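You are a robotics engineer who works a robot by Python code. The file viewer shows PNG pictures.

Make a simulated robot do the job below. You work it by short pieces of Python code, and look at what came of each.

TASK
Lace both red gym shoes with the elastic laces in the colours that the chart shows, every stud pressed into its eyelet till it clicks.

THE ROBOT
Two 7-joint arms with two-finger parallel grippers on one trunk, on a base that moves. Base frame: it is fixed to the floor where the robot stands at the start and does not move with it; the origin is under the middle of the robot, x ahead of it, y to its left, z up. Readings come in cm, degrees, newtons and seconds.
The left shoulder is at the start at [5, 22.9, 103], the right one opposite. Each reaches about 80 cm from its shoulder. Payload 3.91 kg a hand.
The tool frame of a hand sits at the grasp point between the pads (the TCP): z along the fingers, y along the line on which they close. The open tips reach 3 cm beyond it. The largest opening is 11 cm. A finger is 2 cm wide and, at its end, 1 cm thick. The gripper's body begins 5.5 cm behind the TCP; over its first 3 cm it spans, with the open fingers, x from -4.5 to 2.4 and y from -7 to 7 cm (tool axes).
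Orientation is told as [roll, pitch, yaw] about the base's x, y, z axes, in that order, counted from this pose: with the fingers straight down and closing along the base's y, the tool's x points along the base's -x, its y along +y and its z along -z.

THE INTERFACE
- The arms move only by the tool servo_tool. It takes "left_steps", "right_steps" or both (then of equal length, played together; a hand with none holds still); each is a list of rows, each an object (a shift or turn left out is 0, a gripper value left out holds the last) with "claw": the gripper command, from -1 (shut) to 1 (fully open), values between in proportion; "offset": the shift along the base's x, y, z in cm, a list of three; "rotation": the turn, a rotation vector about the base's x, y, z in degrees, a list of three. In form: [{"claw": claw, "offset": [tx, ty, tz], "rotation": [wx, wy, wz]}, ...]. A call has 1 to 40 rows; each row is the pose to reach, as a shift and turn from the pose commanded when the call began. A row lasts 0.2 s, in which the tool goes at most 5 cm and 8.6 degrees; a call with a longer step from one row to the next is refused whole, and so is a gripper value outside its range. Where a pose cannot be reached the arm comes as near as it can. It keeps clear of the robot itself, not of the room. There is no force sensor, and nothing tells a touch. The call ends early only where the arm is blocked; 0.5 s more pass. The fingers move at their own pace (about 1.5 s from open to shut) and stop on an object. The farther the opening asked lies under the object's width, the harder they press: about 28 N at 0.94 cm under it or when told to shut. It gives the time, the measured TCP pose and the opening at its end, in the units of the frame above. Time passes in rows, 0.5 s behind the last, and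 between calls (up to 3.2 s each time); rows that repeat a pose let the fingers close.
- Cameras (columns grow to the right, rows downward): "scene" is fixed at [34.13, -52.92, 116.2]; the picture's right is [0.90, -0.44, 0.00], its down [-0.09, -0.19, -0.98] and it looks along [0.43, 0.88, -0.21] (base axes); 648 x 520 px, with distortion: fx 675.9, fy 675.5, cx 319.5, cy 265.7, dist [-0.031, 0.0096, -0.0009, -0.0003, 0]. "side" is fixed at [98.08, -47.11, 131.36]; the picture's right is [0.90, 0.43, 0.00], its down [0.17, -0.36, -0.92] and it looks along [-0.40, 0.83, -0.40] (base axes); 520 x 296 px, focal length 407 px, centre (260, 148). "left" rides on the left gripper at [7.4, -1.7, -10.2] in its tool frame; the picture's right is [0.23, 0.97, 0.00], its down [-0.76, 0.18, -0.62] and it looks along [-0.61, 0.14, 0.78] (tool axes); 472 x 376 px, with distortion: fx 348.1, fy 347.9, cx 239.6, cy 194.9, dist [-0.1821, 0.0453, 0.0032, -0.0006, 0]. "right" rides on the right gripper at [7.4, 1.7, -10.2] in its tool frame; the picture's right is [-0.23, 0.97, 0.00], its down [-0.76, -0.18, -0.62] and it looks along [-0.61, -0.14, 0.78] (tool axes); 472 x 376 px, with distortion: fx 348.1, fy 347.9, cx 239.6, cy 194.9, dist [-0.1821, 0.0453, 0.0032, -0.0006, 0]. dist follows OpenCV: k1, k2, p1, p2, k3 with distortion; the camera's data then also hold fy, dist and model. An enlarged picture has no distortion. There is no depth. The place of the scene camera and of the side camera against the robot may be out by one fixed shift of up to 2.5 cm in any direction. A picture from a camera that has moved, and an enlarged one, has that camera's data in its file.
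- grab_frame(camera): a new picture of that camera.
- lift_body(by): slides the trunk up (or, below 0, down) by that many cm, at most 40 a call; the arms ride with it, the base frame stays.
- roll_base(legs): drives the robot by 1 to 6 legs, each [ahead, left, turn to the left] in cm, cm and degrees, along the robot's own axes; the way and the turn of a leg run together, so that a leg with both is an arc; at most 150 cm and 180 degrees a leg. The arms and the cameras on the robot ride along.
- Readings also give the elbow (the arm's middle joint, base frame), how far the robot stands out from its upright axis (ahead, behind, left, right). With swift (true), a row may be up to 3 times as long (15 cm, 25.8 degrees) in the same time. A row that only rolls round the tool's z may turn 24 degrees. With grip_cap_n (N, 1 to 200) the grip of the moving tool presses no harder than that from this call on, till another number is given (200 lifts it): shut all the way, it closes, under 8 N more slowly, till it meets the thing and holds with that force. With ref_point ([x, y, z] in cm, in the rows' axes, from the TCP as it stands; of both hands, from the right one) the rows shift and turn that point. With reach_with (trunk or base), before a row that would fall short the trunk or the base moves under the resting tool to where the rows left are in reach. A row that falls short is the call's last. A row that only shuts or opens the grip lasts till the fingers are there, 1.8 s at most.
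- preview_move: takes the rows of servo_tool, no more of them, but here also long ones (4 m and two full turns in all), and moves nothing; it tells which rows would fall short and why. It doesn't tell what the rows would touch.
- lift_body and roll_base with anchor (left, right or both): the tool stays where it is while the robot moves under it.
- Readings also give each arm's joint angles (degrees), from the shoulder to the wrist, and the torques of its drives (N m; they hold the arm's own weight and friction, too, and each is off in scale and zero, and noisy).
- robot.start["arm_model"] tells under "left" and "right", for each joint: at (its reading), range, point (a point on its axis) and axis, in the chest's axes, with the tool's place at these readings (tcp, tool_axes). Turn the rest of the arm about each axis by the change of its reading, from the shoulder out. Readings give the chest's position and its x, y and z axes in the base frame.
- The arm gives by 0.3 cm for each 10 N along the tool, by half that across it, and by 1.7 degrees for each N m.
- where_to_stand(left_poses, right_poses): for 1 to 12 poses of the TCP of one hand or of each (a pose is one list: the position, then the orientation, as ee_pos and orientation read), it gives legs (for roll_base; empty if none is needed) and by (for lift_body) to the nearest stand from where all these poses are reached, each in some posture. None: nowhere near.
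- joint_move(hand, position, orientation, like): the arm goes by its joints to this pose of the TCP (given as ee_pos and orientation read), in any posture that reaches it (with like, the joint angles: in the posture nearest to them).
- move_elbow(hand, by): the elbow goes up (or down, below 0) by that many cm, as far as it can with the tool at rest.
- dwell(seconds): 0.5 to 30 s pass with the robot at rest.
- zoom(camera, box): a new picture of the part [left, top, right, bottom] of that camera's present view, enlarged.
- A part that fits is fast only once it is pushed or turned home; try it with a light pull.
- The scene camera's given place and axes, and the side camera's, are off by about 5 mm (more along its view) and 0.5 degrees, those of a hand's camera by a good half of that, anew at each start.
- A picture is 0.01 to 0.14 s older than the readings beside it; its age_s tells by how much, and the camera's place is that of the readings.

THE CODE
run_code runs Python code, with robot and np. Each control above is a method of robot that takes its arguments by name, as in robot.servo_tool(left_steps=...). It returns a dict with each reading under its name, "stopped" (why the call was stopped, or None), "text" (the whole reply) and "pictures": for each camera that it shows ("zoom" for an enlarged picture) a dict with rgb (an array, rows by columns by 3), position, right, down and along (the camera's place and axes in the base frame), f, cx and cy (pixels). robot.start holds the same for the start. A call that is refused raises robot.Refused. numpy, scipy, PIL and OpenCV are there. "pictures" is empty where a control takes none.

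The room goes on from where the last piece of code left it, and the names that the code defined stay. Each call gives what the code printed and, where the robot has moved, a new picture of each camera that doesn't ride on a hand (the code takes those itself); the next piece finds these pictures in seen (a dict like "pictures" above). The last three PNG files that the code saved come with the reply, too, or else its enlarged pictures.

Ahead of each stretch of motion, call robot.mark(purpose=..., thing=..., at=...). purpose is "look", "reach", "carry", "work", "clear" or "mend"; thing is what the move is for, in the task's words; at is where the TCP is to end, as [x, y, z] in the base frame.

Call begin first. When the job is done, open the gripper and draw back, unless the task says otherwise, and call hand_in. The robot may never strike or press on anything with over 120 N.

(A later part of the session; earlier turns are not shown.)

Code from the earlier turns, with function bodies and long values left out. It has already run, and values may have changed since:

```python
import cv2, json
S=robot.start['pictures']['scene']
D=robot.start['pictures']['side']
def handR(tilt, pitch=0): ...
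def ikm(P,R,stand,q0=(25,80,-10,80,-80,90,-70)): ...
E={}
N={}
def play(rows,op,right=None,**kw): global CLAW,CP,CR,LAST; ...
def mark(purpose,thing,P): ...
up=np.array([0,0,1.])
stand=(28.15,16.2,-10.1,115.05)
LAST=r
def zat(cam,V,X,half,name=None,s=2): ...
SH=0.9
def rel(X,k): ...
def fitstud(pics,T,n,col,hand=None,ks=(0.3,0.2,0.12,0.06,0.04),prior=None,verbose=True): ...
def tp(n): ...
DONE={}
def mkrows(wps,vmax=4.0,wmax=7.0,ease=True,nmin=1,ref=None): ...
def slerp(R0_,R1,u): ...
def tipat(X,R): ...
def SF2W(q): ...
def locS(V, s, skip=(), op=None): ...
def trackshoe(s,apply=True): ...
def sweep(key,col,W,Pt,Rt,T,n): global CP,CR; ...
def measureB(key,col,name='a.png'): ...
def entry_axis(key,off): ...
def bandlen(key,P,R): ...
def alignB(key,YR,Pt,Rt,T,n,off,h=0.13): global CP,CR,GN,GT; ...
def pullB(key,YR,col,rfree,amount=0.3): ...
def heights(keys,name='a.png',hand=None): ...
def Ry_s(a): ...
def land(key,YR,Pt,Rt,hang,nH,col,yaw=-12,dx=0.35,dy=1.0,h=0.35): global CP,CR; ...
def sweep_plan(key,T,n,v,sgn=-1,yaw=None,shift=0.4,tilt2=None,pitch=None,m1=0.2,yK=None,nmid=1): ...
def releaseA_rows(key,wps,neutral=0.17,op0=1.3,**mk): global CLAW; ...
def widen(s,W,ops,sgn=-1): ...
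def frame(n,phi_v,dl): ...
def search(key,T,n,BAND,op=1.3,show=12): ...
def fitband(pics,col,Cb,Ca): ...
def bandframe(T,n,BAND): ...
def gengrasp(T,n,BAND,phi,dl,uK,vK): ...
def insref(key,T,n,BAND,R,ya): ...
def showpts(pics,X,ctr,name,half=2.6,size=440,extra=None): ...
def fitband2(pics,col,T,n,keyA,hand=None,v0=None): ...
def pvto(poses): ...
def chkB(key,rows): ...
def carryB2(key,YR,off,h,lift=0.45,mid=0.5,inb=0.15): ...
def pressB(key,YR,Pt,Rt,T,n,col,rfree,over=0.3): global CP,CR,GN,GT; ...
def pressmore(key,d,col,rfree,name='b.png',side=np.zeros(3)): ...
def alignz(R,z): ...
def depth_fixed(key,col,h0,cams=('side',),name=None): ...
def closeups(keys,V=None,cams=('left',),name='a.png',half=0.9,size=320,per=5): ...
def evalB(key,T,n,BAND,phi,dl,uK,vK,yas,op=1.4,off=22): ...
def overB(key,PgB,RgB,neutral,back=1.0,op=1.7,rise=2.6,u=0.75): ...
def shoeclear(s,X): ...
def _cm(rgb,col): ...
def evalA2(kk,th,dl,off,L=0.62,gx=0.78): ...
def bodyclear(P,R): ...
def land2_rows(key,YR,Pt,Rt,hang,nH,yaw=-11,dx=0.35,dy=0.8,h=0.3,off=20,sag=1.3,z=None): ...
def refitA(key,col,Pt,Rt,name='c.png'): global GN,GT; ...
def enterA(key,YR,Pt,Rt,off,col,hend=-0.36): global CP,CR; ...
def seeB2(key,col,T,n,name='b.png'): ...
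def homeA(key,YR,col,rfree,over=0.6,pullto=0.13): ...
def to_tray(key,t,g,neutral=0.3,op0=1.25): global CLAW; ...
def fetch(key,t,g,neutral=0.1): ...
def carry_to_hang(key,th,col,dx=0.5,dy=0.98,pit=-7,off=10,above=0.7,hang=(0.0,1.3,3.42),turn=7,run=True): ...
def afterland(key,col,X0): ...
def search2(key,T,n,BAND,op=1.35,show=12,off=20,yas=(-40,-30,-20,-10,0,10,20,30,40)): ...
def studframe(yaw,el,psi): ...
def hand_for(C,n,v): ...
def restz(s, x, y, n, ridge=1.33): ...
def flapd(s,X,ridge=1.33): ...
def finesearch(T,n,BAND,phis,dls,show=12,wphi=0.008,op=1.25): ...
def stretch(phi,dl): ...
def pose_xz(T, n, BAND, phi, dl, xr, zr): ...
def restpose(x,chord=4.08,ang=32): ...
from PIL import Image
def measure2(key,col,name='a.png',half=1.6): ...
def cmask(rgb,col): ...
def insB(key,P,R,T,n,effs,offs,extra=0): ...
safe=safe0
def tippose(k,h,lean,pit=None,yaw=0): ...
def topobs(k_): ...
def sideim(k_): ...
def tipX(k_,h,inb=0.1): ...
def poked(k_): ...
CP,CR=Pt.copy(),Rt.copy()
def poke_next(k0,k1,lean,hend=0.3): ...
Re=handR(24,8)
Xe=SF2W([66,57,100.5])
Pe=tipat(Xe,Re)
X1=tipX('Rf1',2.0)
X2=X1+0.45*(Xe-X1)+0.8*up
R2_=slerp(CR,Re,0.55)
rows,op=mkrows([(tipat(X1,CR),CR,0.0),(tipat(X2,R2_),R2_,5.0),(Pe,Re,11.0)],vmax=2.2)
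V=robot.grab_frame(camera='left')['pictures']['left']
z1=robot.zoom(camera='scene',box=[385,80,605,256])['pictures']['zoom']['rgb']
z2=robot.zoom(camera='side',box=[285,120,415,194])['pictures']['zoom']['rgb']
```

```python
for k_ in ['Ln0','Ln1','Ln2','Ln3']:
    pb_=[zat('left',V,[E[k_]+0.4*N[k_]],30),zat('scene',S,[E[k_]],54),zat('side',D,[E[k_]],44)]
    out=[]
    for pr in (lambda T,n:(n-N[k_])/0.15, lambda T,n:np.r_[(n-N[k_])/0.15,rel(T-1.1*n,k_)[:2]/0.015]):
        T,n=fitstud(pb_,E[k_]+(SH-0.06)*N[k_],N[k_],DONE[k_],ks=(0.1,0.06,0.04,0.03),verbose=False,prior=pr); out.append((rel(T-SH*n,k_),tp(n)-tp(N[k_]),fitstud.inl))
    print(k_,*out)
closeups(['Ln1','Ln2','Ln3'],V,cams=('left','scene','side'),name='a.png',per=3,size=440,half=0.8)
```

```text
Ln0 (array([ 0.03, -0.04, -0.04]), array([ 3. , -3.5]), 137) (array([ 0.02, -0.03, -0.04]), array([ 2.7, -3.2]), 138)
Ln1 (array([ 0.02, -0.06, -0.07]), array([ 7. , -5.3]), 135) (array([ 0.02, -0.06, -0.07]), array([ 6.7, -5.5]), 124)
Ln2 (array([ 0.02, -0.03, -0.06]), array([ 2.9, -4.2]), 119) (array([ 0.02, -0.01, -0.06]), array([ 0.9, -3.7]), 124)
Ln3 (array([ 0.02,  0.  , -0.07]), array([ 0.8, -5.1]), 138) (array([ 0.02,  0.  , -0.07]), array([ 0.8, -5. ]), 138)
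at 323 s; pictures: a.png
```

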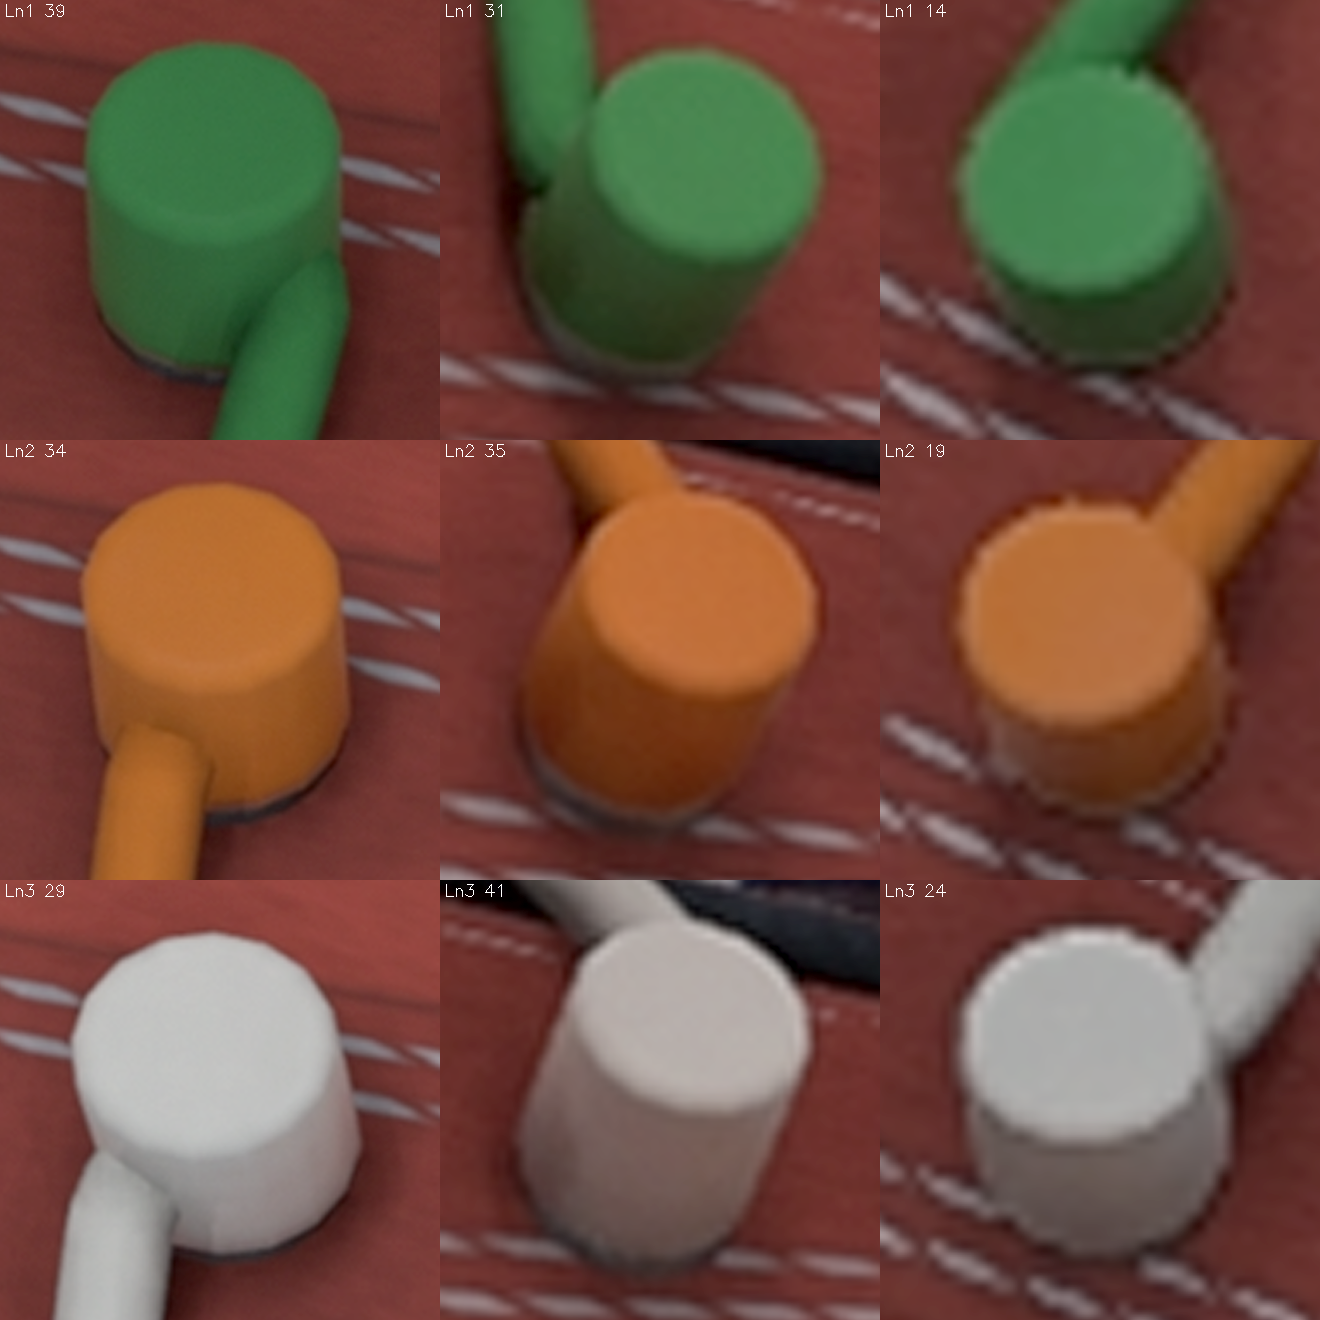

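Request:
hand_in()

```text
Handed in.
```

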